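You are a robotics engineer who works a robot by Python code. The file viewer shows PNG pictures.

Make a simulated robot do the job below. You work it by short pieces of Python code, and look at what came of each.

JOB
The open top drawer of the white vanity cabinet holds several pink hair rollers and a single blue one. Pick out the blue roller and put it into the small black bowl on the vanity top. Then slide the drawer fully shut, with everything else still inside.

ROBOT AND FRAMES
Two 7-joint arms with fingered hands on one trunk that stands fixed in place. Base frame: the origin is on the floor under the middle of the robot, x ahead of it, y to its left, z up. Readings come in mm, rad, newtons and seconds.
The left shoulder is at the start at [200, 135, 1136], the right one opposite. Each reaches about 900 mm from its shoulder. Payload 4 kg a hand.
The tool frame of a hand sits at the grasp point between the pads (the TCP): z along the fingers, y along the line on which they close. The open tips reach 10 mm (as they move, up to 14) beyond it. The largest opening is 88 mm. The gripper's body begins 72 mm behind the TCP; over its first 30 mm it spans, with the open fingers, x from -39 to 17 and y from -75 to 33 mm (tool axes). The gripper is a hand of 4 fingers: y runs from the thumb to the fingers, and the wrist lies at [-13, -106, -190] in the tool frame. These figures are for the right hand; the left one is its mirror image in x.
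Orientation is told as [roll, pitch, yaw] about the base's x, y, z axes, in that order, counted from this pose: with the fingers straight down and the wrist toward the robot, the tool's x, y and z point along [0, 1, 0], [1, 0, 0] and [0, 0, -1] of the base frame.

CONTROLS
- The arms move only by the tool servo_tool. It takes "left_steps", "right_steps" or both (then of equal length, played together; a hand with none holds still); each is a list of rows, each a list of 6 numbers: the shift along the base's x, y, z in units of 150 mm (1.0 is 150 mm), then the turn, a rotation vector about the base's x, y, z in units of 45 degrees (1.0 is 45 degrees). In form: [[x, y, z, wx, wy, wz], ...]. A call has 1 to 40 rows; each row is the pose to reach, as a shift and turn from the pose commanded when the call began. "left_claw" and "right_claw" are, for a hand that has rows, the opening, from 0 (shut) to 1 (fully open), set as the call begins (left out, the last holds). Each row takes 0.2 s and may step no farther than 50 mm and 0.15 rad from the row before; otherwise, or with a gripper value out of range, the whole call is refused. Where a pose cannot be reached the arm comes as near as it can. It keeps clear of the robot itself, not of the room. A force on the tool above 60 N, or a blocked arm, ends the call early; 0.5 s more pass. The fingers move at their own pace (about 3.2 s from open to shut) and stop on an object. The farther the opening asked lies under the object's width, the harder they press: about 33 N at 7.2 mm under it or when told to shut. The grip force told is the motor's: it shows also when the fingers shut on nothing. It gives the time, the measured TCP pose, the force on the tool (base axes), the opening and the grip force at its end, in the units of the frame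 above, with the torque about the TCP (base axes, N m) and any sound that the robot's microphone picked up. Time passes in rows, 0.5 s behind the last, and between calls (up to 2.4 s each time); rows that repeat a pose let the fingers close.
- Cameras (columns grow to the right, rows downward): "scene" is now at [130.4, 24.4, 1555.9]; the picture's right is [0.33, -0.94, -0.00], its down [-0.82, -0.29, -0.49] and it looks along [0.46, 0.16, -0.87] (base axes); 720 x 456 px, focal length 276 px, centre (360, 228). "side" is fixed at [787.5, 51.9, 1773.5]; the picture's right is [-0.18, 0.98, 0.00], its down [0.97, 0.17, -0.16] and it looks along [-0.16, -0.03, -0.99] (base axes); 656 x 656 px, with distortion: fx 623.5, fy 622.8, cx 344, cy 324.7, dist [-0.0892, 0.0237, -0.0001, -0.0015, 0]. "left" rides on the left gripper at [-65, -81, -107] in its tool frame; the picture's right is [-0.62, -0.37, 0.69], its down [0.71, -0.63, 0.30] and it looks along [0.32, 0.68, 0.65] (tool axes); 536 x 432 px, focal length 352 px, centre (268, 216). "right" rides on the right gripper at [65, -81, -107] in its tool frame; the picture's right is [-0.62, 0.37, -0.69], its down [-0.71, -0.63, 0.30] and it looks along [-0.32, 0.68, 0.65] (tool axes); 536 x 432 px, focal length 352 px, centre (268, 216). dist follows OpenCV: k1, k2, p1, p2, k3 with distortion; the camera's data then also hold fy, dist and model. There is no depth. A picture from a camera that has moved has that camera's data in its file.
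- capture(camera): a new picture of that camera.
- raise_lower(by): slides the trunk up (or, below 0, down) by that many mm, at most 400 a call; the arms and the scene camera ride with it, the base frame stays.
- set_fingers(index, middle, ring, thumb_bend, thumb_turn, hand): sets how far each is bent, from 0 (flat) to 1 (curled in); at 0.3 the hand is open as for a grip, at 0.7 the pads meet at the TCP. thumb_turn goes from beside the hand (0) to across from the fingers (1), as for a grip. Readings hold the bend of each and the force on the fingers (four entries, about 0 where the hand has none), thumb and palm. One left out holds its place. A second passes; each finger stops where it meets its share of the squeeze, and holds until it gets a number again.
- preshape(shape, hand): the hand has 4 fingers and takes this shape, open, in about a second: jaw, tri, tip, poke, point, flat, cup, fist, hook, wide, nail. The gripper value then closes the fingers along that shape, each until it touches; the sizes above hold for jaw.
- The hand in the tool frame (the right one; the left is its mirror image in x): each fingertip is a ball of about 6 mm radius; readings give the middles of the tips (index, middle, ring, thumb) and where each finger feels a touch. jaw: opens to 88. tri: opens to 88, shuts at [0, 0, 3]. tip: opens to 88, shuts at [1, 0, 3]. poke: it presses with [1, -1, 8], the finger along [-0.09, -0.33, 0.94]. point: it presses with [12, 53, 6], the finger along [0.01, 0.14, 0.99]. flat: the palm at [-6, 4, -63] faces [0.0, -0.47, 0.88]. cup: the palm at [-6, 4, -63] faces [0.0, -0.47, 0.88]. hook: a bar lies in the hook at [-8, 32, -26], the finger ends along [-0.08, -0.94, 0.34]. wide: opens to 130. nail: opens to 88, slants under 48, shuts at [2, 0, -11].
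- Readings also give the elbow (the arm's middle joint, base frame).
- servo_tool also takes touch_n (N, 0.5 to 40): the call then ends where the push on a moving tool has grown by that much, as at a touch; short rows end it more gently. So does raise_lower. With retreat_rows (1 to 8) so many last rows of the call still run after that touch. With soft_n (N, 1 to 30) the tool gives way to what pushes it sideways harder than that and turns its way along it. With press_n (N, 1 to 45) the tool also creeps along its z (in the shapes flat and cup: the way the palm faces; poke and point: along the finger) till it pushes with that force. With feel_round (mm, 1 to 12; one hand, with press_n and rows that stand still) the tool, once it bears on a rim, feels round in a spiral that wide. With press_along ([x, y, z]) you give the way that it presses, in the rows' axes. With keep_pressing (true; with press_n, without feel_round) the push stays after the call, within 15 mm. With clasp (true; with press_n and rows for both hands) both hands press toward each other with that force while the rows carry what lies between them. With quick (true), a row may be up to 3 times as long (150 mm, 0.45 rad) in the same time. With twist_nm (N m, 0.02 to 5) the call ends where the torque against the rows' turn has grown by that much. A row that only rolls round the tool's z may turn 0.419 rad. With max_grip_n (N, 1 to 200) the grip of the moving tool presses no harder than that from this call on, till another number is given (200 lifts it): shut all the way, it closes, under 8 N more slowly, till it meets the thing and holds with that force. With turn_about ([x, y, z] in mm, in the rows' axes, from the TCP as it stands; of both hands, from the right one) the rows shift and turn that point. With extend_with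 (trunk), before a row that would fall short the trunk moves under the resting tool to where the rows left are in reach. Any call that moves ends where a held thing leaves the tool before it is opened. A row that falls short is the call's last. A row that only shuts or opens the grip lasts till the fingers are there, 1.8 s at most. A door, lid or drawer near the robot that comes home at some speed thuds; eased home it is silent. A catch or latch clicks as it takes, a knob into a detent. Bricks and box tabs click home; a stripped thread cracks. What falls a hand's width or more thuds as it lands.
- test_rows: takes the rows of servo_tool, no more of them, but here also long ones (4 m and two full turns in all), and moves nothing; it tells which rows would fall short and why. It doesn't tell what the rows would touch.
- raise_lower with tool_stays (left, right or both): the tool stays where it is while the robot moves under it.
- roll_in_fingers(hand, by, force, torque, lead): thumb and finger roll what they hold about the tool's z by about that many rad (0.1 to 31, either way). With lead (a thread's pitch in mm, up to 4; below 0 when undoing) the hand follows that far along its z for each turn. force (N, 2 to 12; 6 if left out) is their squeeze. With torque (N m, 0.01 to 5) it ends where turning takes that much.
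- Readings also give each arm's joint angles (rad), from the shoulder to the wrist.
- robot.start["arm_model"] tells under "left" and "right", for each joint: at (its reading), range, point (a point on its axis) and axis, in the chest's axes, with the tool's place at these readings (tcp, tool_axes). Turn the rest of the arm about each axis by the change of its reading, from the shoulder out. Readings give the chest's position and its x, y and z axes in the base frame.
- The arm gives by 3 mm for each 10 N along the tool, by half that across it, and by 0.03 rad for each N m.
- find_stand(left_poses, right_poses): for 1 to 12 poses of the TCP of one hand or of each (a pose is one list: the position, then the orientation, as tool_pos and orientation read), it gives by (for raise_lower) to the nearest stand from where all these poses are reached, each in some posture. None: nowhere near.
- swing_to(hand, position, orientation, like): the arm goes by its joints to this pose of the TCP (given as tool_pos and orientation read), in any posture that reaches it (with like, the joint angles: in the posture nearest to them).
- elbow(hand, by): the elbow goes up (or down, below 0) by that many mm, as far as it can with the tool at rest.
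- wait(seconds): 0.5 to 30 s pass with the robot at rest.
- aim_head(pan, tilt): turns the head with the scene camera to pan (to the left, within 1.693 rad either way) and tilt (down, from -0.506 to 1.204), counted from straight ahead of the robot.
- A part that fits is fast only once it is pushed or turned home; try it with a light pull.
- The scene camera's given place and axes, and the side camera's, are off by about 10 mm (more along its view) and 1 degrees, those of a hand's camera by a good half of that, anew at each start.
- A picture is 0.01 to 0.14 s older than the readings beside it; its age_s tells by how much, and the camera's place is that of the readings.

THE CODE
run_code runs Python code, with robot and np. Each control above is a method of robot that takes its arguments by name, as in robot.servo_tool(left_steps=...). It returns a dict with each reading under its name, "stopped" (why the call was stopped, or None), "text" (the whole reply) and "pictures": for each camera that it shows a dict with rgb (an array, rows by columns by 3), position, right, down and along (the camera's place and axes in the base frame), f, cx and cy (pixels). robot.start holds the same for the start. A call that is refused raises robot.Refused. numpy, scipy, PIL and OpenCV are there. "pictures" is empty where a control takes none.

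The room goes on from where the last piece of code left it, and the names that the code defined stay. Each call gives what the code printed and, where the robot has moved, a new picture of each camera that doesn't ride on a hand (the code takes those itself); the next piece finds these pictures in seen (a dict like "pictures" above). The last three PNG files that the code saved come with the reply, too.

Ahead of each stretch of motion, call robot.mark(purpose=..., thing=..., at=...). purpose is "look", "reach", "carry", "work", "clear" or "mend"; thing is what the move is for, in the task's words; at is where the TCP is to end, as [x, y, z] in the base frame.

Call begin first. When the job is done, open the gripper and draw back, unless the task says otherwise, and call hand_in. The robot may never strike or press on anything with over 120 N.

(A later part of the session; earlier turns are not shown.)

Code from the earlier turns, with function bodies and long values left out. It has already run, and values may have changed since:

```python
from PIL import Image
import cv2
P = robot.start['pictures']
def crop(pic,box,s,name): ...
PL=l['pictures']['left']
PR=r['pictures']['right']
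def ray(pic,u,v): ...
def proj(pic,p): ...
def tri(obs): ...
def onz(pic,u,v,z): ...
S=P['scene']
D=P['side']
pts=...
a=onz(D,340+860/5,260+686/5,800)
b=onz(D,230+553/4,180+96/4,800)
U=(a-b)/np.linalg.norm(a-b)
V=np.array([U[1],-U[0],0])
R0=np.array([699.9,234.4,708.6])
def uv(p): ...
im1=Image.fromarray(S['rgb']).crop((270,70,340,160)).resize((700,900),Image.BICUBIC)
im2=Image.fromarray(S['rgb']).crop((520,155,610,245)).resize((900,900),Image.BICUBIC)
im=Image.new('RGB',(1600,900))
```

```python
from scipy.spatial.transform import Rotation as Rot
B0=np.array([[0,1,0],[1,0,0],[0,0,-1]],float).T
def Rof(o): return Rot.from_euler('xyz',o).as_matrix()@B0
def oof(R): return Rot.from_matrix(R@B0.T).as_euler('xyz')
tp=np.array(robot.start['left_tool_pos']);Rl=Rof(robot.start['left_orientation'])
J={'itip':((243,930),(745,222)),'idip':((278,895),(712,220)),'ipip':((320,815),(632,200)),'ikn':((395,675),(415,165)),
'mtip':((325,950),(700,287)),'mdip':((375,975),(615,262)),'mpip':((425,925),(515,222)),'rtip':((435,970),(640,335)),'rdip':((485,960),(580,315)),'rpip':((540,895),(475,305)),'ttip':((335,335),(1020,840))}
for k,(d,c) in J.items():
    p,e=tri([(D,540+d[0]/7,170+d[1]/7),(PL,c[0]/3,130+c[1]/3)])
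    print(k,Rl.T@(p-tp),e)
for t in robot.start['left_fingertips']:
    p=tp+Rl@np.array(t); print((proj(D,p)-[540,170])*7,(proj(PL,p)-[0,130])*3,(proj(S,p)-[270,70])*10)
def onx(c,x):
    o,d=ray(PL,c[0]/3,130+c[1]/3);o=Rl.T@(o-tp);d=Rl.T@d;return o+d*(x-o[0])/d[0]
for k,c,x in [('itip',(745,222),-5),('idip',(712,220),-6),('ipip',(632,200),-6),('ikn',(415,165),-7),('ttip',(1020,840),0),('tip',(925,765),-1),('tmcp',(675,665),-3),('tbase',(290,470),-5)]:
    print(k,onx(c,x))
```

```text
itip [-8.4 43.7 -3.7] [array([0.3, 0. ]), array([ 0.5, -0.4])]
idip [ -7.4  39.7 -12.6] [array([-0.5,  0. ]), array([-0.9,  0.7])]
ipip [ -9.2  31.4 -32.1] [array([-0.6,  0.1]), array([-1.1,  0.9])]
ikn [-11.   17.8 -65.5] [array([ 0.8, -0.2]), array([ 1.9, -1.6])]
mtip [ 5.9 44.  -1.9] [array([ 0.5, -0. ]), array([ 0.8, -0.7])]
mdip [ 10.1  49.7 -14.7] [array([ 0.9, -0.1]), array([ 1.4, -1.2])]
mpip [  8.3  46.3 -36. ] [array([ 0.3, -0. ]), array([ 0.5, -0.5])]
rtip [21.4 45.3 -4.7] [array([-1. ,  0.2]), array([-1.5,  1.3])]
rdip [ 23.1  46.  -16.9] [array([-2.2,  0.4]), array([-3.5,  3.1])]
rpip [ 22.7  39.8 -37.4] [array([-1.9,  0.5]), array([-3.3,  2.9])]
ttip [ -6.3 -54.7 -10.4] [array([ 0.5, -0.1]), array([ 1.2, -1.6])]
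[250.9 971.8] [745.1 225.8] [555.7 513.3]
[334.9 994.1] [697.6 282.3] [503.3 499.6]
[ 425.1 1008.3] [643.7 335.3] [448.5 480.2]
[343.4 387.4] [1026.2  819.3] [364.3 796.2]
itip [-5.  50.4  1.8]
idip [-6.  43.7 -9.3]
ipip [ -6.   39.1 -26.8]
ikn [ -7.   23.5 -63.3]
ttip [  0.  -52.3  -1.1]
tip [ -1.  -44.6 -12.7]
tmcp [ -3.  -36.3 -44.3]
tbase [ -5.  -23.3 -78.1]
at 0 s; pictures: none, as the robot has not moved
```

```python
Z=np.array([0,0,1.])
def caps(a,b,r1,r2=None,n=6):
    r2=r1 if r2 is None else r2
    return [(np.array(a,float)*(1-t)+np.array(b,float)*t,r1*(1-t)+r2*t) for t in np.linspace(0,1,n)]
def hand_model(sgn=1):
    H={}
    H['thumb']=caps((0,-27,2),(-1,-31,-12),6.5,7.5)+caps((-1,-31,-12),(-3,-35,-44),7.5,9)+caps((-3,-35,-44),(-5,-23,-78),10,13)
    H['fing']=caps((-5,27,2),(-7,37,-28),7,8)+caps((-7,37,-28),(-9,23,-63),8,11)+caps((9,27,2),(9,42,-28),7,8)+caps((23,27,0),(25,38,-30),7,8)+caps((25,38,-30),(28,23,-63),8,11)
    H['palm']=sum([caps((x,23,-63),(x,-45,-98),12,14,8) for x in (-5,10,26)],[])
    ax=np.array([0,.6,.8]);e1=np.array([1.,0,0]);e2=np.cross(ax,e1)
    H['wrist']=[(np.array([13,-106,-190])+ax*s+(r-5)*(np.cos(t)*e1+np.sin(t)*e2),5) for s,r in [(0,50),(30,48),(70,42),(95,36)] for t in np.linspace(0,6.28,16)]
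    H['cam']=[(np.array([-65,-81,-107])-10*np.array([.32,.68,.65]),20)]+caps((-65,-90,-118),(-20,-75,-130),7)
    return {k:(np.array([p*[sgn,1,1] for p,r in v]),np.array([r for p,r in v])) for k,v in H.items()}
boxes={'side':((22,-46,640),(32,300,760)),'fw':((-320,-46,640),(32,-35,760)),'panel':((-337,-64,620),(50,-46,800))}
def clear(H,tp,R,boxes=boxes):
    out={}
    for k,(p,r) in H.items():
        w=tp+p@R.T; q=np.c_[(w-R0)@U,(w-R0)@V,w[:,2]]
        out[k]=min((np.linalg.norm(np.maximum(0,np.maximum(np.array(lo)-q,q-np.array(hi))),axis=1)-r).min() for lo,hi in boxes.values())
    return {k:round(v,1) for k,v in out.items()}
def grasp_R(yaw,pitch,roll):
    # pitch>0: the hand leans toward the fingers' side; roll>0: it leans toward tool -x
    return Rot.from_euler('z',yaw,degrees=True).as_matrix()@Rot.from_euler('x',roll,degrees=True).as_matrix()@Rot.from_euler('y',pitch,degrees=True).as_matrix()@B0
for sgn in (1,-1):
    H=hand_model(sgn)
    for yaw in (-60,-68,-75):
        for pitch in (10,15,20,25):
            for roll in (0,8):
                R=grasp_R(yaw,pitch,roll)
                tpz=708.6-8-25*np.sin(np.radians(pitch))
                print('L' if sgn>0 else 'R',yaw,pitch,roll,{k:float(v) for k,v in clear(H,np.array([R0[0],R0[1],tpz])-2*R[:,2],R).items()})
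```

```text
L -60 10 0 {'thumb': -1.3, 'fing': -7.0, 'palm': -7.6, 'wrist': 0.1, 'cam': 11.1}
L -60 10 8 {'thumb': -3.2, 'fing': -0.2, 'palm': 0.8, 'wrist': 0.4, 'cam': 7.0}
L -60 15 0 {'thumb': 1.9, 'fing': -5.6, 'palm': -7.1, 'wrist': 3.5, 'cam': 9.3}
L -60 15 8 {'thumb': 1.1, 'fing': -0.6, 'palm': 1.8, 'wrist': 2.4, 'cam': 1.2}
L -60 20 0 {'thumb': 3.8, 'fing': -4.3, 'palm': -7.7, 'wrist': 11.6, 'cam': 10.6}
L -60 20 8 {'thumb': 2.9, 'fing': -1.0, 'palm': 2.2, 'wrist': 8.2, 'cam': -0.2}
L -60 25 0 {'thumb': 4.9, 'fing': -3.1, 'palm': -6.3, 'wrist': 20.8, 'cam': 11.8}
L -60 25 8 {'thumb': 4.5, 'fing': -1.5, 'palm': 2.8, 'wrist': 16.8, 'cam': 0.9}
L -68 10 0 {'thumb': -0.5, 'fing': -1.2, 'palm': -3.6, 'wrist': 0.1, 'cam': 14.9}
L -68 10 8 {'thumb': -3.3, 'fing': 4.5, 'palm': -0.6, 'wrist': 0.4, 'cam': 14.2}
L -68 15 0 {'thumb': 3.0, 'fing': 0.8, 'palm': -3.4, 'wrist': 5.7, 'cam': 11.5}
L -68 15 8 {'thumb': 0.8, 'fing': 4.0, 'palm': 6.1, 'wrist': 2.4, 'cam': 7.2}
L -68 20 0 {'thumb': 4.8, 'fing': 2.7, 'palm': -2.8, 'wrist': 13.5, 'cam': 10.7}
L -68 20 8 {'thumb': 3.5, 'fing': 3.5, 'palm': 6.7, 'wrist': 7.5, 'cam': 2.1}
L -68 25 0 {'thumb': 5.8, 'fing': 4.0, 'palm': -2.2, 'wrist': 22.2, 'cam': 11.8}
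L -68 25 8 {'thumb': 5.3, 'fing': 2.9, 'palm': 7.9, 'wrist': 15.5, 'cam': 0.9}
L -75 10 0 {'thumb': 0.6, 'fing': 4.0, 'palm': -0.2, 'wrist': 0.9, 'cam': 17.6}
L -75 10 8 {'thumb': -3.0, 'fing': 8.7, 'palm': -1.2, 'wrist': 0.4, 'cam': 19.3}
L -75 15 0 {'thumb': 2.0, 'fing': 6.6, 'palm': -0.1, 'wrist': 7.2, 'cam': 13.6}
L -75 15 8 {'thumb': 0.8, 'fing': 8.2, 'palm': 6.7, 'wrist': 2.4, 'cam': 12.3}
L -75 20 0 {'thumb': 2.7, 'fing': 8.4, 'palm': 1.2, 'wrist': 14.8, 'cam': 11.5}
L -75 20 8 {'thumb': 3.8, 'fing': 7.7, 'palm': 10.6, 'wrist': 7.2, 'cam': 6.1}
L -75 25 0 {'thumb': 3.1, 'fing': 8.0, 'palm': 1.9, 'wrist': 23.0, 'cam': 11.8}
L -75 25 8 {'thumb': 4.5, 'fing': 7.0, 'palm': 11.6, 'wrist': 14.7, 'cam': 2.0}
R -60 10 0 {'thumb': 0.3, 'fing': 11.4, 'palm': -0.7, 'wrist': 0.1, 'cam': 21.9}
R -60 10 8 {'thumb': -1.6, 'fing': 16.7, 'palm': -4.8, 'wrist': -3.5, 'cam': 16.9}
R -60 15 0 {'thumb': 2.4, 'fing': 12.7, 'palm': 8.3, 'wrist': 2.4, 'cam': 23.1}
R -60 15 8 {'thumb': 1.6, 'fing': 16.2, 'palm': 4.2, 'wrist': -1.4, 'cam': 18.9}
R -60 20 0 {'thumb': 4.0, 'fing': 14.0, 'palm': 11.9, 'wrist': 6.4, 'cam': 26.8}
R -60 20 8 {'thumb': 3.4, 'fing': 15.7, 'palm': 13.3, 'wrist': 0.5, 'cam': 23.2}
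R -60 25 0 {'thumb': 4.9, 'fing': 15.2, 'palm': 12.4, 'wrist': 14.3, 'cam': 32.7}
R -60 25 8 {'thumb': 4.5, 'fing': 15.2, 'palm': 22.3, 'wrist': 8.4, 'cam': 29.6}
R -68 10 0 {'thumb': -1.3, 'fing': 16.2, 'palm': -2.8, 'wrist': 0.1, 'cam': 28.0}
R -68 10 8 {'thumb': -1.0, 'fing': 20.4, 'palm': -8.8, 'wrist': -3.3, 'cam': 20.3}
R -68 15 0 {'thumb': 0.5, 'fing': 18.3, 'palm': 5.7, 'wrist': 2.4, 'cam': 30.1}
R -68 15 8 {'thumb': 2.6, 'fing': 19.9, 'palm': -0.4, 'wrist': -1.4, 'cam': 22.9}
R -68 20 0 {'thumb': 2.4, 'fing': 20.2, 'palm': 14.3, 'wrist': 5.7, 'cam': 34.3}
R -68 20 8 {'thumb': 4.2, 'fing': 19.4, 'palm': 8.3, 'wrist': -0.0, 'cam': 27.9}
R -68 25 0 {'thumb': 4.4, 'fing': 20.1, 'palm': 16.2, 'wrist': 12.7, 'cam': 40.4}
R -68 25 8 {'thumb': 5.4, 'fing': 18.7, 'palm': 17.1, 'wrist': 4.9, 'cam': 34.6}
R -75 10 0 {'thumb': -4.0, 'fing': 20.4, 'palm': -4.1, 'wrist': 0.1, 'cam': 33.0}
R -75 10 8 {'thumb': 0.0, 'fing': 23.6, 'palm': -11.8, 'wrist': -2.6, 'cam': 24.8}
R -75 15 0 {'thumb': -1.7, 'fing': 23.0, 'palm': 3.8, 'wrist': 2.5, 'cam': 37.0}
R -75 15 8 {'thumb': 2.9, 'fing': 23.1, 'palm': -3.8, 'wrist': -1.4, 'cam': 27.8}
R -75 20 0 {'thumb': 0.7, 'fing': 23.5, 'palm': 11.9, 'wrist': 5.4, 'cam': 41.3}
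R -75 20 8 {'thumb': 3.8, 'fing': 22.5, 'palm': 4.3, 'wrist': -0.0, 'cam': 32.9}
R -75 25 0 {'thumb': 2.4, 'fing': 23.1, 'palm': 18.6, 'wrist': 11.8, 'cam': 47.3}
R -75 25 8 {'thumb': 4.5, 'fing': 21.8, 'palm': 12.5, 'wrist': 2.3, 'cam': 39.6}
at 0 s; pictures: none, as the robot has not moved
```

```python
from scipy.spatial.transform import Slerp
cmd={'p':np.array(robot.start['left_tool_pos'],float),'R':Rof(robot.start['left_orientation'])}
def row(p,R):
    return list((np.array(p)-cmd['p'])/150)+list(Rot.from_matrix(R@cmd['R'].T).as_rotvec()/np.radians(45))
def path(wps,step=35,rstep=0.13):
    p0,Ra=cmd['p'],cmd['R'];out=[]
    for w in wps:
        p,R=np.array(w[0],float),w[1]; st=w[2] if len(w)>2 else step
        ang=Rot.from_matrix(R@Ra.T).magnitude()
        n=max(1,int(np.ceil(max(np.linalg.norm(p-p0)/st,ang/rstep))))
        sl=Slerp([0,1],Rot.from_matrix([Ra,R]))
        for i in range(1,n+1):
            out.append((p0+(p-p0)*i/n,sl(i/n).as_matrix()))
        p0,Ra=p,R
    return out
def rows(ps): return [[float(x) for x in row(p,R)] for p,R in ps]
Rg=grasp_R(-72,20,3)
pg=np.array([R0[0],R0[1],692.])
Rb=grasp_R(-35,5,0)
pb=np.array([908,-143,885.])
ps=[(pg+[0,0,150],Rg),(pg,Rg),(pg+[0,0,200],Rg),(pb+[0,0,90],Rb),(pb,Rb)]
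print(robot.test_rows(left_steps=rows(ps))['text'])
for yaw,pit in [(-25,10),(-25,15),(-25,20),(-50,10)]:
    Rb=grasp_R(yaw,pit,0)
    ps=[(pg+[0,0,150],Rg),(pg,Rg),(pg+[0,0,200],Rg),(pb+[0,0,70],Rb),(pb,Rb)]
    print(yaw,pit,robot.test_rows(left_steps=rows(ps))['text'])
print(uv(onz(D,130+530/4,330,828)),uv(onz(D,130+1040/4,330+722/4,828)))
print(uv(np.array([560,231.3,709])),uv(np.array([500.3,170.1,709.7])))
```

```text
every row is in reach
left fingertips at the last pose, as now bent (base frame): [[944.0, -175.0, 881.0], [952.0, -164.0, 880.0], [961.0, -153.0, 883.0], [866.0, -114.0, 890.0]]
-25 10 left hand would fall short: row 4, 5 (row 4: the arm is stretched; short by 8.0 mm and 0.017 rad; no clear posture reaches the last pose from here; it does with the tool turned by [0.175, -0.489, -0.07] rad about the base axes; with extend_with the robot looks for a place from which the rows are in reach)
left fingertips at the last pose, as now bent (base frame): [[948.0, -168.0, 876.0], [955.0, -155.0, 875.0], [961.0, -143.0, 878.0], [862.0, -122.0, 895.0]]
-25 15 left hand would fall short: row 4, 5 (row 4: the arm is stretched; short by 34.0 mm and 0.07 rad; no clear posture reaches the last pose from here; it does with the tool turned by [0.175, -0.489, -0.087] rad about the base axes; with extend_with the robot looks for a place from which the rows are in reach)
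left fingertips at the last pose, as now bent (base frame): [[947.0, -167.0, 872.0], [954.0, -155.0, 871.0], [960.0, -142.0, 874.0], [863.0, -122.0, 899.0]]
-25 20 left hand would fall short: row 4, 5 (row 4: the arm is stretched; short by 60.0 mm and 0.105 rad; no clear posture reaches the last pose from here; it does with the tool turned by [-0.227, -0.471, 0.0] rad about the base axes; with extend_with the robot looks for a place from which the rows are in reach)
left fingertips at the last pose, as now bent (base frame): [[946.0, -166.0, 868.0], [952.0, -154.0, 867.0], [959.0, -142.0, 870.0], [864.0, -123.0, 903.0]]
-50 10 left hand would fall short: row 4, 5 (row 4: the arm is stretched; short by 33.0 mm and 0.035 rad; no clear posture reaches the last pose from here; it does with the tool turned by [-0.052, -0.524, -0.07] rad about the base axes; with extend_with the robot looks for a place from which the rows are in reach)
left fingertips at the last pose, as now bent (base frame): [[934.0, -183.0, 876.0], [945.0, -174.0, 875.0], [956.0, -166.0, 878.0], [875.0, -105.0, 895.0]]
[-257.8  209.8  828. ] [ 74.4 208.2 828. ]
[-100.4  -97.5  709. ] [-185.9  -97.1  709.7]
at 0 s; pictures: scene, side
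```

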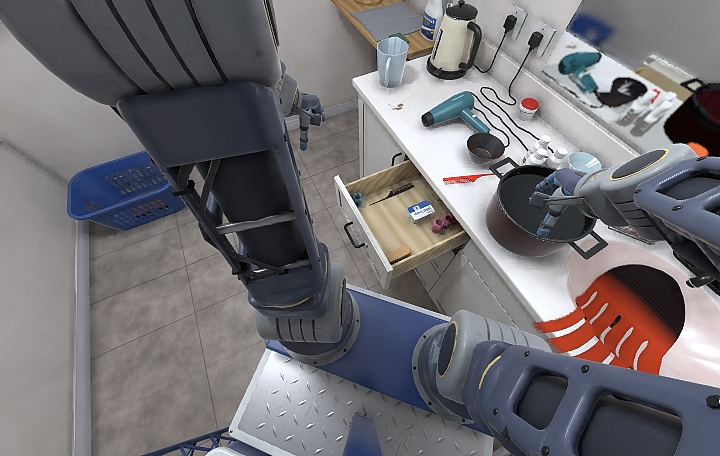

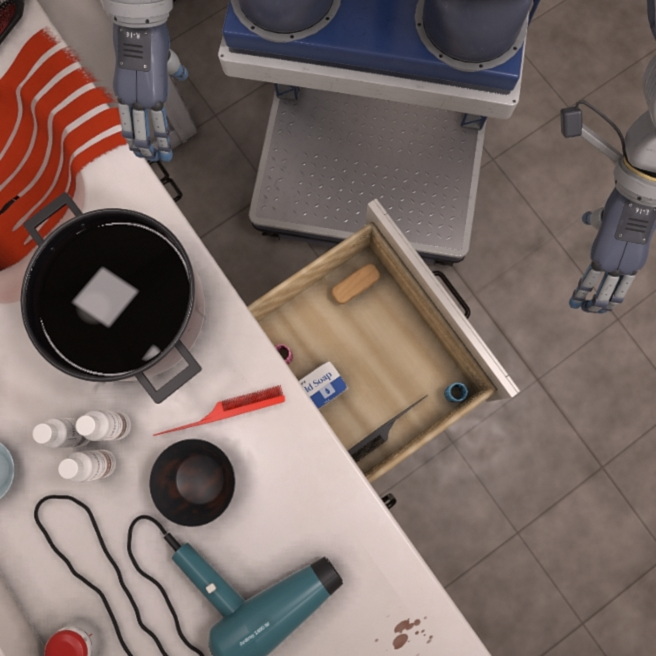

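```python
def go(ps,**kw):
    r=robot.servo_tool(left_steps=rows(ps),**kw)
    if not r['stopped']:
        cmd['p'],cmd['R']=np.array(ps[-1][0],float),ps[-1][1]
    else:
        cmd['p'],cmd['R']=np.array(r['left_tool_pos'],float),Rof(r['left_orientation'])
    print('\n'.join(x for x in r['text'].split('\n') if not x.startswith('right_')))
    return r
def smooth(ctrl,R1,n,rot_end=1.0,rot_start=0.0):
    pts=np.array([cmd['p']]+[np.array(c,float) for c in ctrl]);sl=Slerp([0,1],Rot.from_matrix([cmd['R'],R1]))
    def bez(t):
        q=pts.copy()
        while len(q)>1:q=q[:-1]*(1-t)+q[1:]*t
        return q[0]
    T=np.linspace(0,1,200);Q=np.array([bez(t) for t in T]);L=np.r_[0,np.cumsum(np.linalg.norm(np.diff(Q,axis=0),axis=1))]
    out=[]
    for i in range(1,n+1):
        s=i/n; s=0.5*s+0.5*(3*s*s-2*s**3)
        out.append((bez(np.interp(s*L[-1],L,T)),sl(float(np.clip((s-rot_start)/(rot_end-rot_start),0,1))).as_matrix()))
    return out
pre=np.array([700,234,810.])
robot.mark(purpose='reach',thing='blue roller',at=[700,234,692])
r=go(smooth([[690,238,980],pre],Rg,14,0.9),left_claw=0.5)
C1=robot.capture(camera='left')['pictures']['left']
crop(C1,(0,0,536,432),2,'a.png')
D1=robot.capture(camera='side')['pictures']['side'];crop(D1,(400,300,580,480),5,'b.png')
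S1=robot.capture(camera='scene')['pictures']['scene'];crop(S1,(290,110,400,220),8,'c.png')
```

```text
clock: 3.9
left_tool_pos: [698.6, 233.3, 813.4]
left_orientation: [0.056, 0.346, -1.238]
left_contact_force: [-0.2, -0.1, -0.2]
left_torque: [0.0, 0.01, -0.02]
left_width: 43.6
left_finger_force: 0.0
left_shape: jaw
left_bend: [0.5, 0.51, 0.5, 0.5, 1.0]
left_finger forces: [0.0, 0.0, 0.0, 0.0, 0.0, 0.0]
left_fingertips: [[-4.6, 28.6, 2.8], [8.5, 27.7, 3.5], [23.3, 29.3, -0.2], [0.3, -27.9, 2.2]]
left_joint angles: [0.206, 1.016, -0.084, 1.651, 0.78, 0.536, -2.204]
left_elbow: [519.0, 204.2, 1293.3]
left joints allow a turn about the tool's z of: [2.443, -6.283]
trunk travel left (down, up): [-591.0, 179.0]
chest position: [201.0, 1.1, 1135.3]
chest axes: [[1.0, 0.0, -0.0013], [0.0, 1.0, -0.0001], [0.0013, 0.0001, 1.0]]
head pan, tilt: [0.339, 1.063]
at 4 s; pictures: scene, side, a.png, b.png, c.png
```

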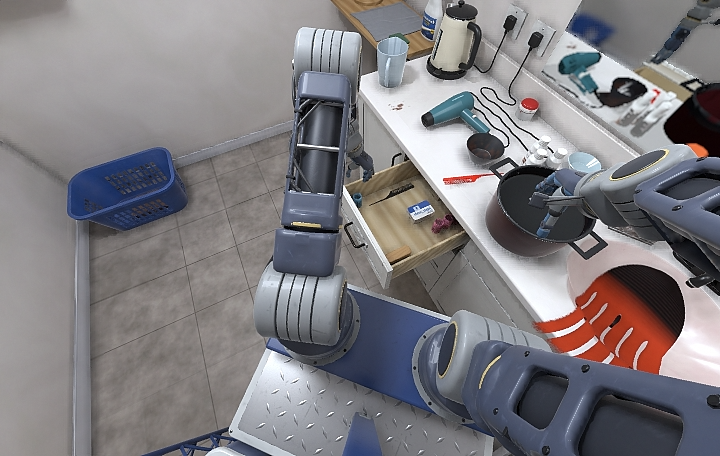

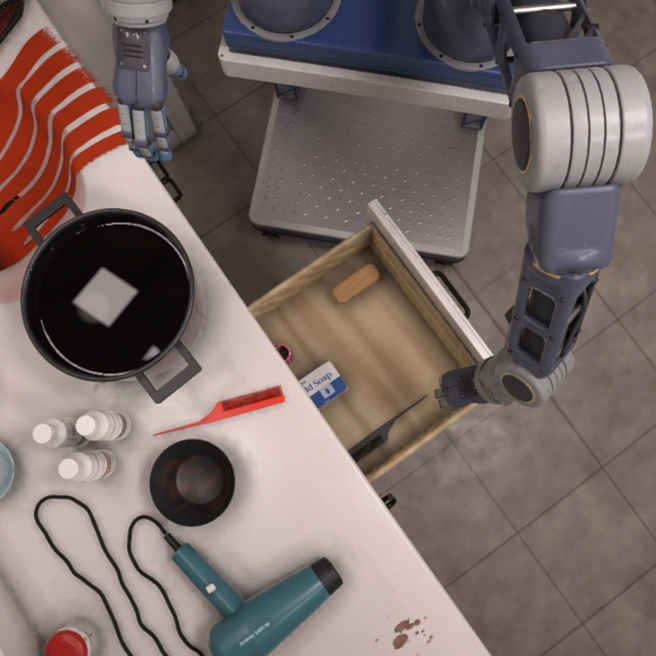

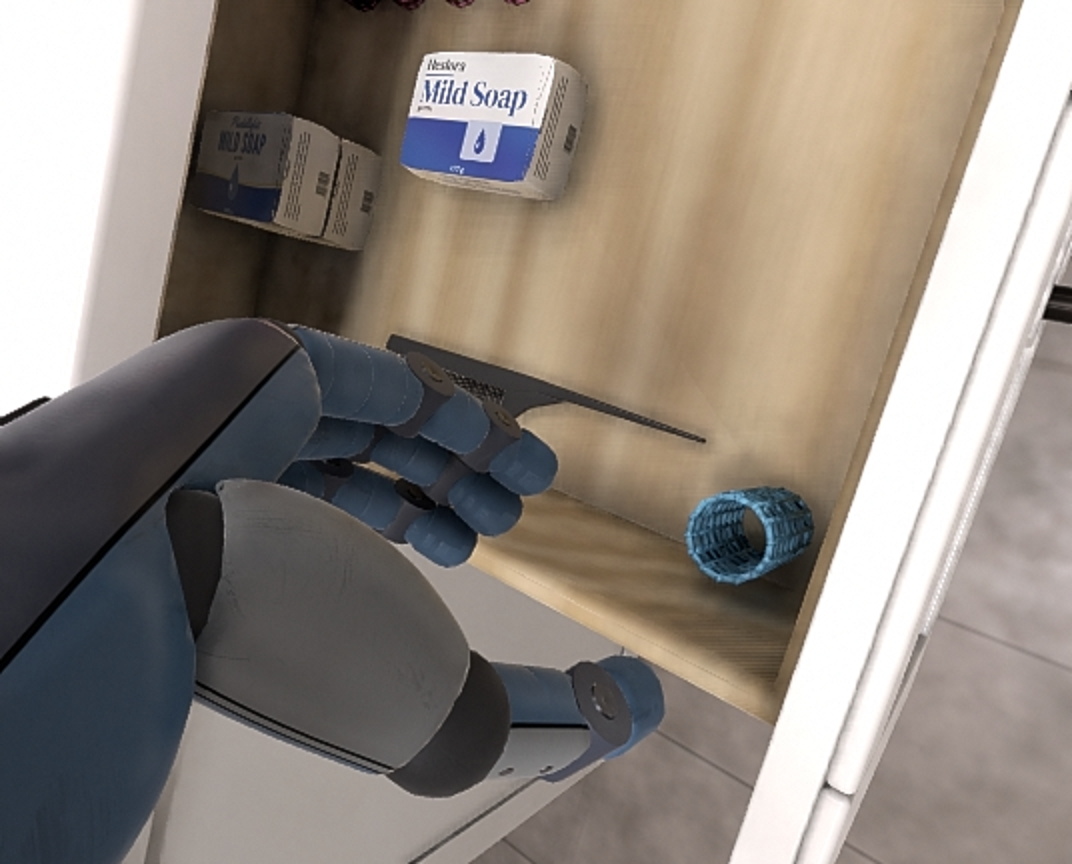

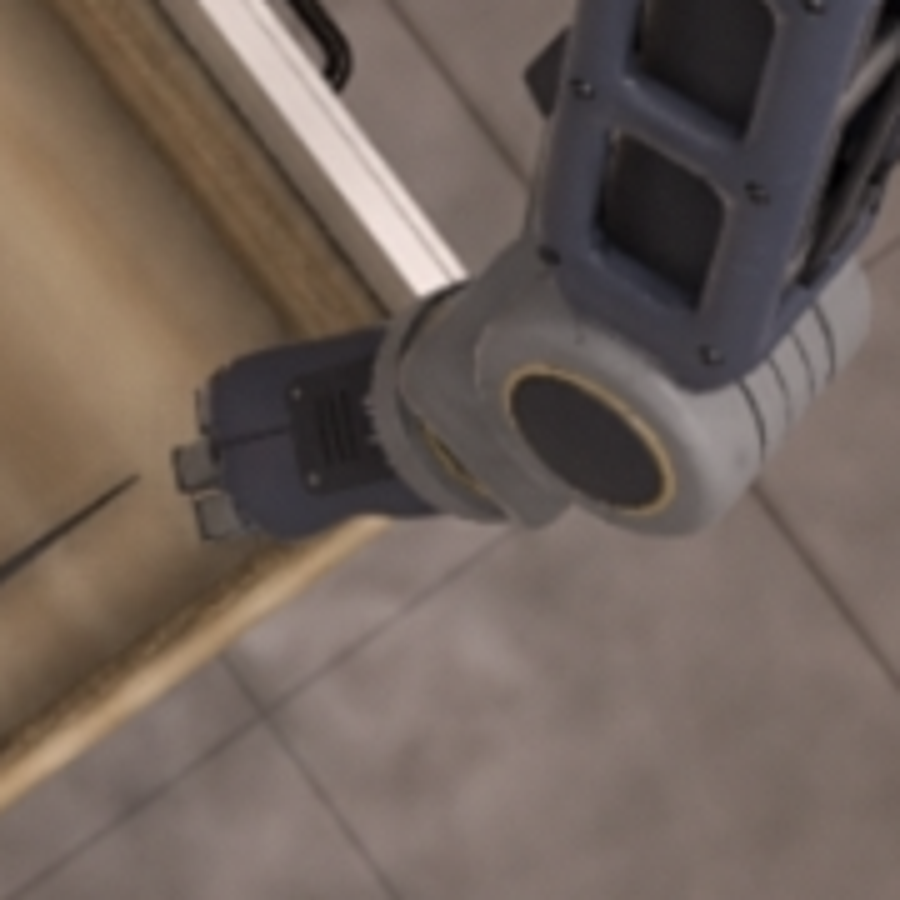

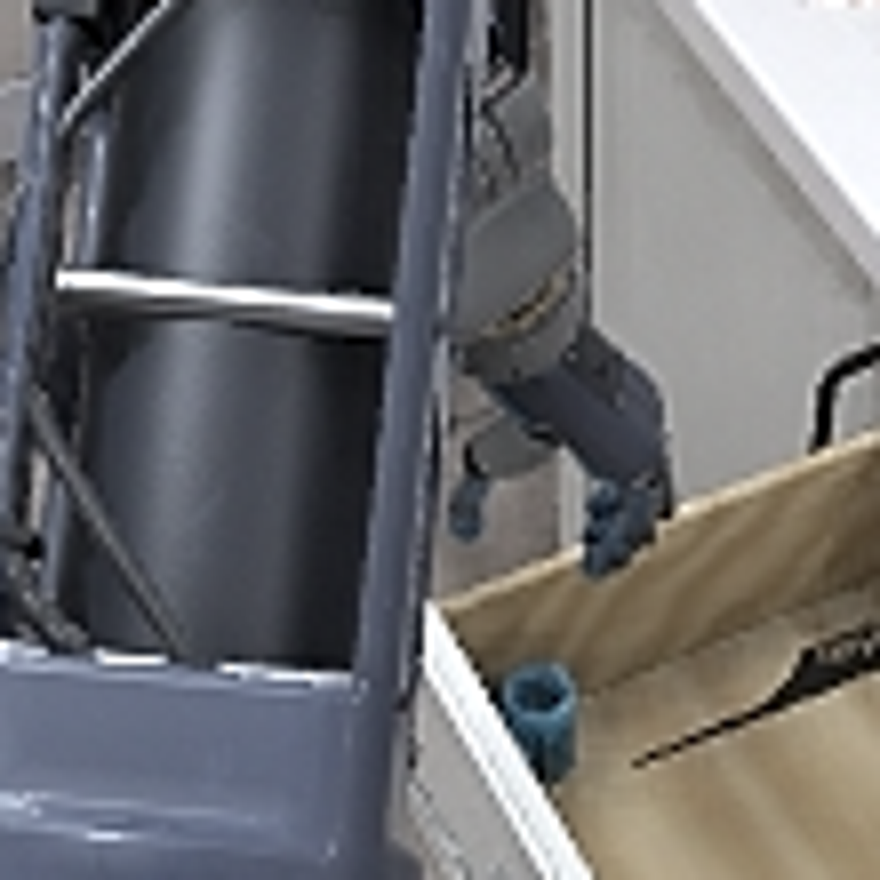

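```python
c=robot.capture(camera='left');print(c['text']);C1b=c['pictures']['left']
print(C1['position'],C1b['position'])
crop(C1b,(310,210,440,380),7,'a.png')
tp=np.array(r['left_tool_pos']);Rl=Rof(r['left_orientation'])
print(Rl.T@(C1['position']-tp),Rl.T@(C1b['position']-tp))
print(proj(C1b,R0)*2, proj(C1b,[710.7,190.5,651.3])*2)
def onx2(pic,u,v,x):
    o,d=ray(pic,u,v);o=Rl.T@(o-tp);d=Rl.T@d;return o+d*(x-o[0])/d[0]
for k,cc,x in [('ttip',(627,693),0),('tip',(583,722),-1),('tmcp',(442,724),-3),('itip',(528,466),-5)]:
    print(k,onx2(C1,cc[0]/2,cc[1]/2,x))
for t in r['left_fingertips']:
    print(proj(C1,tp+Rl@np.array(t))*2)
```

```text
taken
[618.2 248.2 937.6] [618.2 248.2 937.6]
[ -65.2  -80.1 -107. ] [ -65.2  -80.1 -107. ]
[725.8 535.5] [703.  437.9]
ttip [  0.  -28.3   2.4]
tip [ -1.  -35.4 -15.4]
tmcp [ -3.  -38.3 -46.3]
itip [-5.  28.1  1.2]
[531.1 467.7]
[500.8 508.9]
[451.4 541.6]
[624.2 692.1]
at 4 s; pictures: a.png
```

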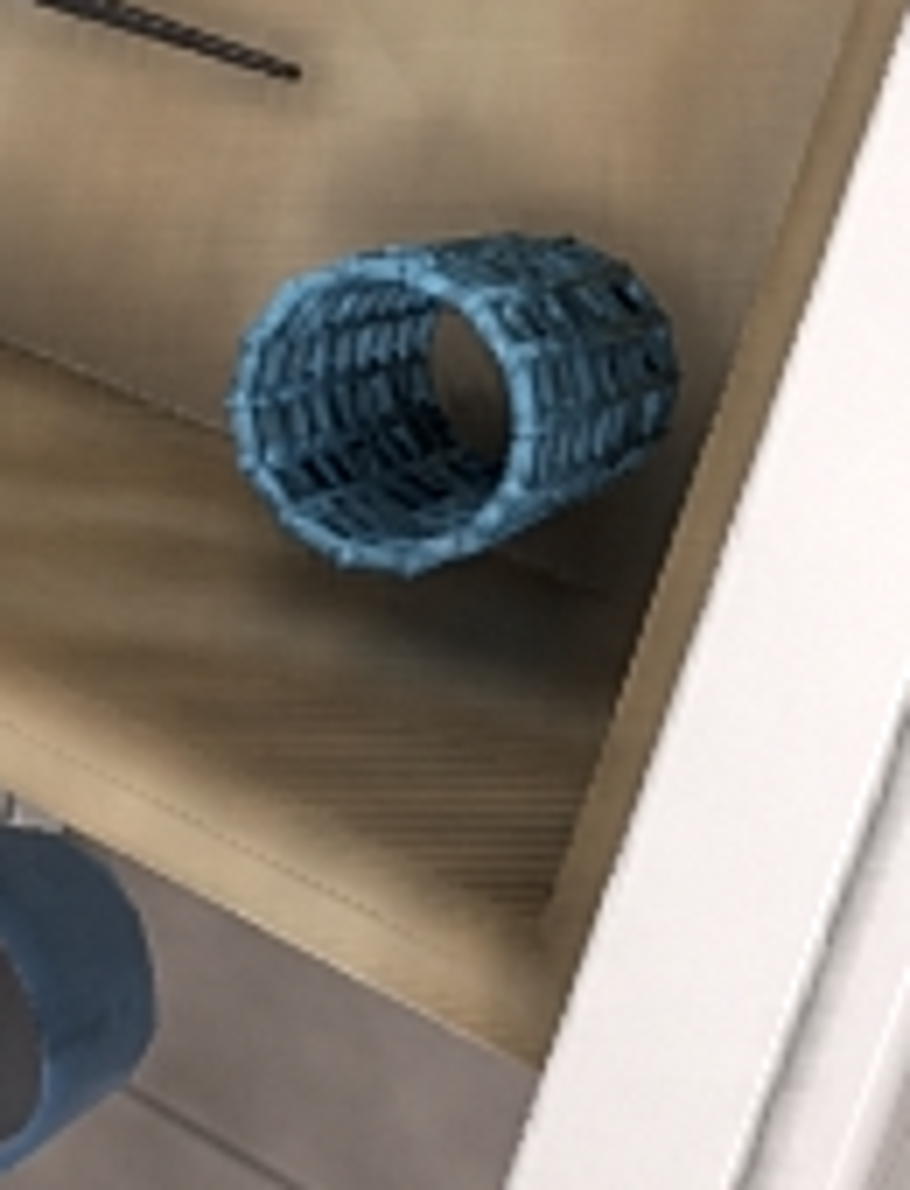

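```python
def px(x,y): return 310+x/7,210+y/7
obs=[(C1b,*px(383,413)),(PL,376+515/6,160+450/6),(S,325+518/16,165+497/16),(D,340+588/5,260+660/5)]
print(tri(obs),tri(obs[:2]))
print(tri([(C1b,*px(300,73)),(PL,376+707/6,160+353/6)]))
for z in (705,709,713): print(z,uv(onz(C1b,*px(383,413),z)),[uv(onz(C1b,*px(*q),z))[:2] for q in [(232,410),(535,420),(385,255),(390,570)]])
for z in (755,760,765): print('fw inner',uv(onz(C1b,*px(545,905),z)),uv(onz(C1b,*px(850,10),z)),'side outer',uv(onz(C1b,*px(535,1075),z)),uv(onz(C1b,*px(20,795),z)),'inner',uv(onz(C1b,*px(0,665),z)))
print('panel',uv(onz(C1b,*px(505,1185),800)),uv(onz(C1b,*px(905,15),800)),uv(onz(C1b,840/2,860/2,800)))
print('floor edge',uv(onz(C1b,*px(0,340),649)),uv(onz(C1b,*px(225,430),649)))
H=hand_model(1)
v=caps((0,-28,2),(-1,-35,-15),6.5,7.5)+caps((-1,-35,-15),(-3,-38,-46),7.5,9)+caps((-3,-38,-46),(-5,-23,-78),10,13)
H['thumb']=(np.array([p for p,r_ in v]),np.array([r_ for p,r_ in v]))
Rc=onz(C1b,*px(383,413),709);print(Rc)
for yaw in (-68,-72,-76):
  for pitch in (18,22,26):
    for roll in (2,5):
        R=grasp_R(yaw,pitch,roll)
        mid=np.array([1.0,0,2.6])
        t=np.array([Rc[0],Rc[1],709-8-25*np.sin(np.radians(pitch))])-R@mid
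        print(yaw,pitch,roll,t,{k:float(v) for k,v in clear(H,t,R).items()},uv(t+R@[0.3,-27.9,2.2]))
```

```text
(array([699.9, 234.7, 707.9]), [array([-1.3, -0.8]), array([-0.1,  0.7]), array([0.3, 0.1]), array([0.7, 0.1])]) (array([701.6, 234.7, 703.7]), [array([-1.4, -0.4]), array([0.1, 0.7])])
(array([714.4, 189.6, 641.8]), [array([-1.5, -0.1]), array([0.3, 0.8])])
705 [  1.1  -0.3 705. ] [array([ 6.4, 13.9]), array([ -3.6, -13.9]), array([-13.3,   4. ]), array([15. , -5.4])]
709 [  0.2  -1.5 709. ] [array([ 5.5, 12.5]), array([ -4.3, -14.8]), array([-13.9,   2.8]), array([13.9, -6.5])]
713 [ -0.6  -2.7 713. ] [array([ 4.6, 11.1]), array([ -5.1, -15.7]), array([-14.5,   1.5]), array([12.9, -7.6])]
fw inner [ 19.8 -36.4 755. ] [-47.3 -36.9 755. ] side outer [ 31.7 -39.4 755. ] [ 31.2   3.9 755. ] inner [ 22.    8.8 755. ]
fw inner [ 18.  -37.3 760. ] [-47.3 -37.7 760. ] side outer [ 29.5 -40.2 760. ] [ 29.1   2.  760. ] inner [ 20.1   6.7 760. ]
fw inner [ 16.1 -38.2 765. ] [-47.3 -38.6 765. ] side outer [ 27.3 -41.  765. ] [ 26.9  -0.  765. ] inner [ 18.2   4.6 765. ]
panel [ 18.6 -46.7 800. ] [-47.9 -47.1 800. ] [ 28.5 -63.9 800. ]
floor edge [ 22.4  66.1 649. ] [ 22.1  33.8 649. ]
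[699.  235.6 709. ]
-68 18 2 [698.3 234.5 695.7] {'thumb': -0.7, 'fing': 4.5, 'palm': 0.1, 'wrist': 8.4, 'cam': 10.2} [  9.8 -26.1 702.2]
-68 18 5 [698.2 234.4 695.7] {'thumb': -1.3, 'fing': 4.7, 'palm': 3.8, 'wrist': 6.6, 'cam': 7.7} [  9.4 -26.3 702.2]
-68 22 2 [698.4 234.3 694. ] {'thumb': 1.1, 'fing': 4.7, 'palm': 1.1, 'wrist': 14.5, 'cam': 9.7} [  9.5 -25.5 702.4]
-68 22 5 [698.3 234.3 693.9] {'thumb': 0.5, 'fing': 4.4, 'palm': 4.6, 'wrist': 12.1, 'cam': 6.0} [  9.  -25.8 702.4]
-68 26 2 [698.4 234.2 692.3] {'thumb': 3.0, 'fing': 4.4, 'palm': 1.5, 'wrist': 21.2, 'cam': 10.4} [  9.1 -24.8 702.6]
-68 26 5 [698.3 234.1 692.3] {'thumb': 2.3, 'fing': 4.0, 'palm': 5.3, 'wrist': 18.7, 'cam': 6.3} [  8.5 -25.1 702.5]
-72 18 2 [698.2 234.5 695.7] {'thumb': -0.1, 'fing': 7.3, 'palm': 2.3, 'wrist': 8.8, 'cam': 11.5} [ 11.5 -25.4 702.2]
-72 18 5 [698.1 234.5 695.7] {'thumb': -0.7, 'fing': 7.0, 'palm': 5.9, 'wrist': 6.7, 'cam': 9.7} [ 11.1 -25.6 702.2]
-72 22 2 [698.3 234.4 694. ] {'thumb': 1.7, 'fing': 7.0, 'palm': 3.4, 'wrist': 14.7, 'cam': 10.1} [ 11.1 -24.8 702.4]
-72 22 5 [698.2 234.3 693.9] {'thumb': 0.9, 'fing': 6.7, 'palm': 7.1, 'wrist': 12.1, 'cam': 7.0} [ 10.6 -25.1 702.4]
-72 26 2 [698.3 234.2 692.3] {'thumb': 3.5, 'fing': 6.6, 'palm': 3.9, 'wrist': 21.3, 'cam': 10.4} [ 10.7 -24.1 702.6]
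-72 26 5 [698.2 234.2 692.3] {'thumb': 2.8, 'fing': 6.3, 'palm': 7.6, 'wrist': 18.4, 'cam': 6.3} [ 10.1 -24.4 702.5]
-76 18 2 [698.1 234.6 695.7] {'thumb': 0.7, 'fing': 9.6, 'palm': 4.6, 'wrist': 9.3, 'cam': 12.9} [ 13.2 -24.6 702.2]
-76 18 5 [698.  234.6 695.7] {'thumb': -0.1, 'fing': 9.4, 'palm': 8.0, 'wrist': 6.9, 'cam': 11.7} [ 12.8 -24.8 702.2]
-76 22 2 [698.2 234.4 694. ] {'thumb': 2.4, 'fing': 9.3, 'palm': 5.3, 'wrist': 15.1, 'cam': 10.9} [ 12.7 -24.  702.4]
-76 22 5 [698.1 234.4 693.9] {'thumb': 1.6, 'fing': 9.0, 'palm': 8.9, 'wrist': 12.2, 'cam': 8.4} [ 12.3 -24.3 702.4]
-76 26 2 [698.2 234.3 692.3] {'thumb': 3.5, 'fing': 9.0, 'palm': 6.3, 'wrist': 21.4, 'cam': 10.4} [ 12.3 -23.3 702.6]
-76 26 5 [698.1 234.2 692.3] {'thumb': 3.3, 'fing': 8.6, 'palm': 9.9, 'wrist': 18.2, 'cam': 6.6} [ 11.7 -23.7 702.5]
at 4 s; pictures: none, as the robot has not moved
```

```python
def sync(r): cmd['p'],cmd['R']=np.array(r['left_tool_pos'],float),Rof(r['left_orientation'])
sync(r)
Rg=grasp_R(-72,22,3)
pg=np.array([699.0,233.8,692.])
robot.mark(purpose='reach',thing='blue roller',at=list(pg))
r=go(path([([pg[0],pg[1],768],Rg,16)]),left_claw=0.455)
sync(r)
if np.linalg.norm(cmd['p'][:2]-pg[:2])<2.5:
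    r=go(path([(pg,Rg,5)]),touch_n=3)
C2=robot.capture(camera='left')['pictures']['left']
crop(C2,(0,0,536,432),2,'a.png')
S1=robot.capture(camera='scene')['pictures']['scene'];crop(S1,(310,140,400,230),10,'c.png')
```

```text
clock: 4.9
left_tool_pos: [698.2, 233.8, 766.5]
left_orientation: [0.055, 0.382, -1.238]
left_contact_force: [0.4, 0.0, -0.2]
left_torque: [0.02, -0.01, 0.01]
left_width: 40.3
left_finger_force: 0.1
left_shape: jaw
left_bend: [0.52, 0.52, 0.52, 0.5, 1.0]
left_finger forces: [0.0, 0.0, 0.0, 0.1, 0.0, 0.0]
left_fingertips: [[-5.1, 25.8, 2.4], [9.1, 26.0, 3.3], [22.7, 25.5, -0.3], [-0.4, -27.3, 1.8]]
left_joint angles: [0.202, 1.122, -0.07, 1.597, 0.775, 0.471, -2.203]
left_elbow: [533.4, 205.3, 1258.2]
left joints allow a turn about the tool's z of: [2.269, -6.283]
trunk travel left (down, up): [-591.0, 179.0]
chest position: [201.1, 1.1, 1135.3]
chest axes: [[1.0, 0.0, -0.0014], [0.0, 1.0, -0.0001], [0.0014, 0.0001, 1.0]]
head pan, tilt: [0.339, 1.063]
clock: 8.3
left_tool_pos: [698.4, 235.4, 691.8]
left_orientation: [0.055, 0.38, -1.238]
left_contact_force: [0.0, 0.0, -0.3]
left_torque: [0.01, -0.02, 0.02]
left_width: 40.3
left_finger_force: 0.0
left_shape: jaw
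left_bend: [0.52, 0.52, 0.52, 0.5, 1.0]
left_finger forces: [0.0, 0.0, 0.0, 0.0, 0.1, 0.1]
left_fingertips: [[-5.1, 25.8, 2.4], [9.1, 26.0, 3.3], [22.7, 25.5, -0.3], [-0.4, -27.3, 1.8]]
left_joint angles: [0.225, 1.309, -0.04, 1.464, 0.812, 0.415, -2.257]
left_elbow: [546.4, 216.9, 1194.2]
left joints allow a turn about the tool's z of: [1.92, -6.283]
trunk travel left (down, up): [-591.0, 179.0]
chest position: [201.3, 1.4, 1135.1]
chest axes: [[1.0, 0.0, -0.0014], [0.0, 1.0, -0.0001], [0.0014, 0.0001, 1.0]]
head pan, tilt: [0.339, 1.063]
at 8 s; pictures: scene, side, a.png, c.png
```

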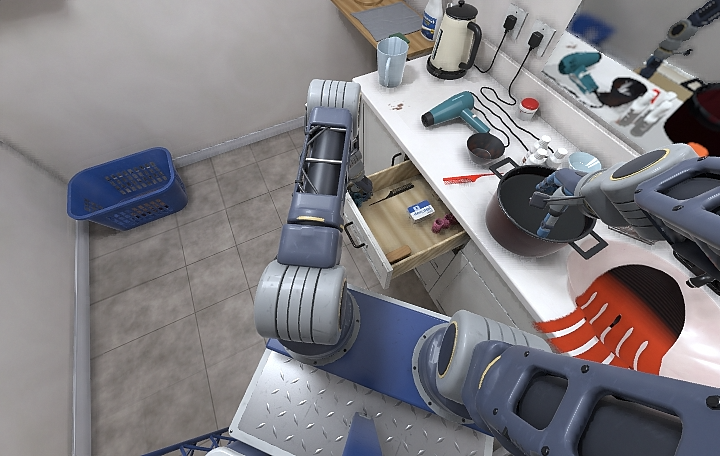

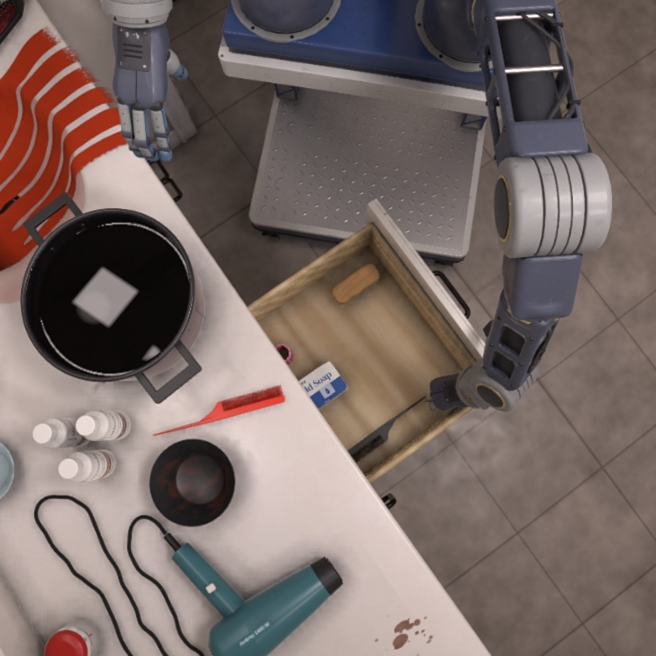

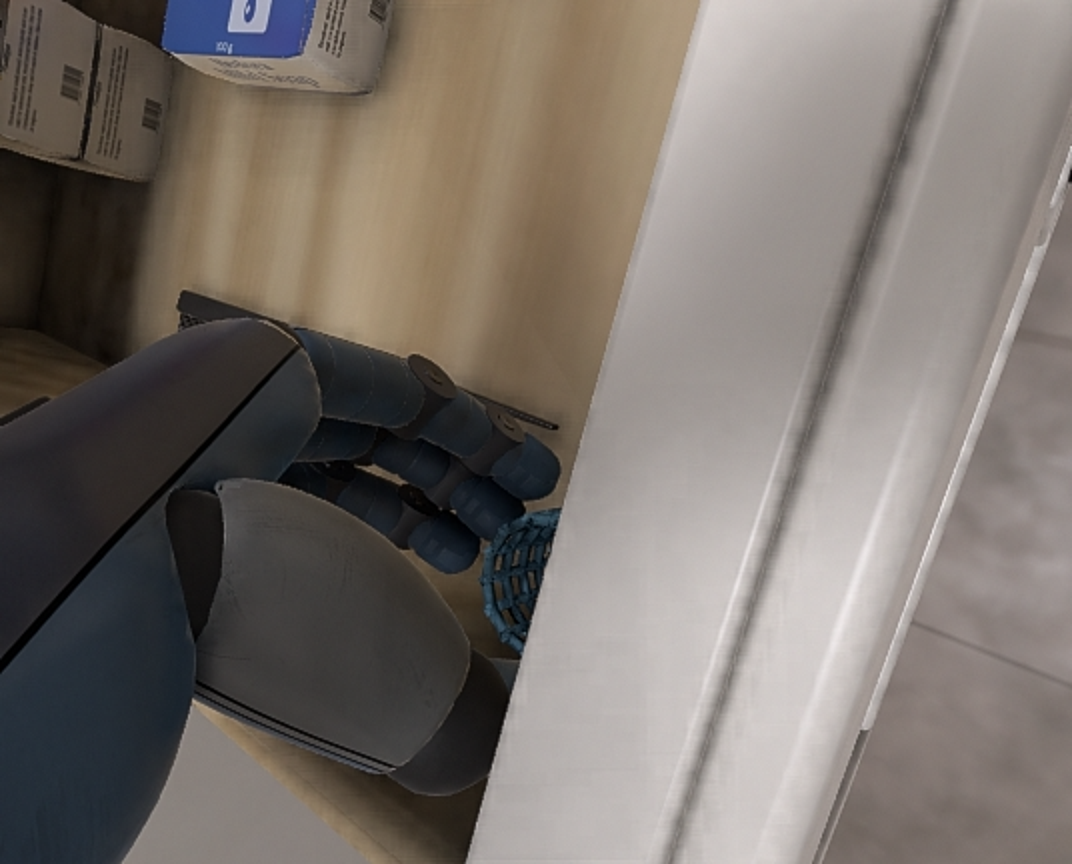

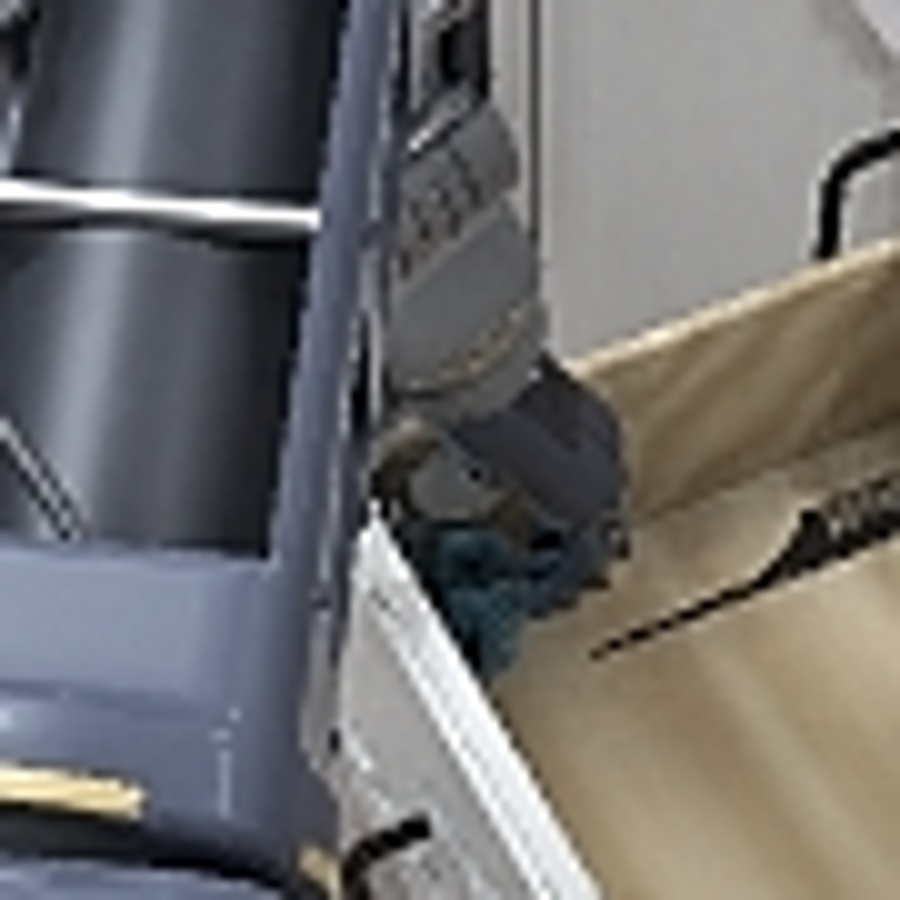

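```python
from scipy.optimize import least_squares
e1=[px(*q) for q in [(232,410),(245,340),(300,275),(385,250),(480,285),(535,360),(535,450),(500,535),(410,572),(320,555),(255,490)]]
e2=[(x/2,y/2) for x,y in [(555,508),(525,514),(500,530),(486,555),(482,585),(486,615),(502,643),(518,655)]]
def res(q):
    return [np.linalg.norm(onz(C1b,*e,q[2])[:2]-q[:2])-q[3] for e in e1]+[np.linalg.norm(onz(C2,*e,q[2])[:2]-q[:2])-q[3] for e in e2]
s=least_squares(res,[700,235,708,15]);print(s.x,np.array(res(s.x)))
tp=np.array(r['left_tool_pos']);Rl=Rof(r['left_orientation'])
for t in r['left_fingertips']:
    w=tp+Rl@np.array(t);print(w,np.linalg.norm(w[:2]-s.x[:2]))
print(tri([(C1b,*px(300,73)),(PL,376+707/6,160+353/6),(C2,558/2,427/2)]))
print(C2['position'],uv(C2['position']))
for z in (796,800,803): print(z,uv(onz(C2,585/2,430/2,z)),uv(onz(C2,975/2,430/2,z)))
```

```text
[705.5 235.3 690.9  16.1] [ 0.2  0.4  0.7  1.   0.8  0.4 -1.  -0.5 -0.8 -0.2  0.   0.5 -1.1 -1.3
 -1.1 -0.7  0.5  1.2  1. ]
[701.2 212.1 679.7] 23.572048058211656
[714.7 216.6 679.6] 20.812351745462557
[727.7 219.9 683.8] 27.029044237428373
[689.6 259.9 700.2] 29.326043570997587
(array([719.6, 188.1, 626.7]), [array([-1.1,  1.5]), array([1.1, 0.9]), array([-1.2, -0.8])])
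[620.6 245.5 818.6] [-47.7 -64.3 818.6]
796 [-44.6 -52.5 796. ] [-48. -64. 796.]
800 [-45.1 -54.6 800. ] [-48.  -64.1 800. ]
803 [-45.6 -56.1 803. ] [-47.9 -64.1 803. ]
at 8 s; pictures: none, as the robot has not moved
```

```python
def gam(pic,g=0.6):
    q=dict(pic);q['rgb']=(255*(np.asarray(pic['rgb'])/255.)**g).astype(np.uint8);return q
C2=robot.capture(camera='left')['pictures']['left']
crop(gam(C2),(0,0,320,340),4,'a.png')
crop(gam(C1b,0.8),(90,0,420,310),4,'b.png')
print(C2['position'])
for t in r['left_fingertips']:
    w=tp+Rl@np.array(t);print((proj(S1,w)-[310,140])*10,proj(C2,w)*4)
```

```text
[620.6 245.5 818.6]
[533.9 618.5] [1079.9  948.7]
[534.2 588.1] [1010.8 1032.1]
[537.3 553.3] [ 922.8 1104.3]
[404.4 576.7] [1261.5 1373.1]
at 8 s; pictures: a.png, b.png
```

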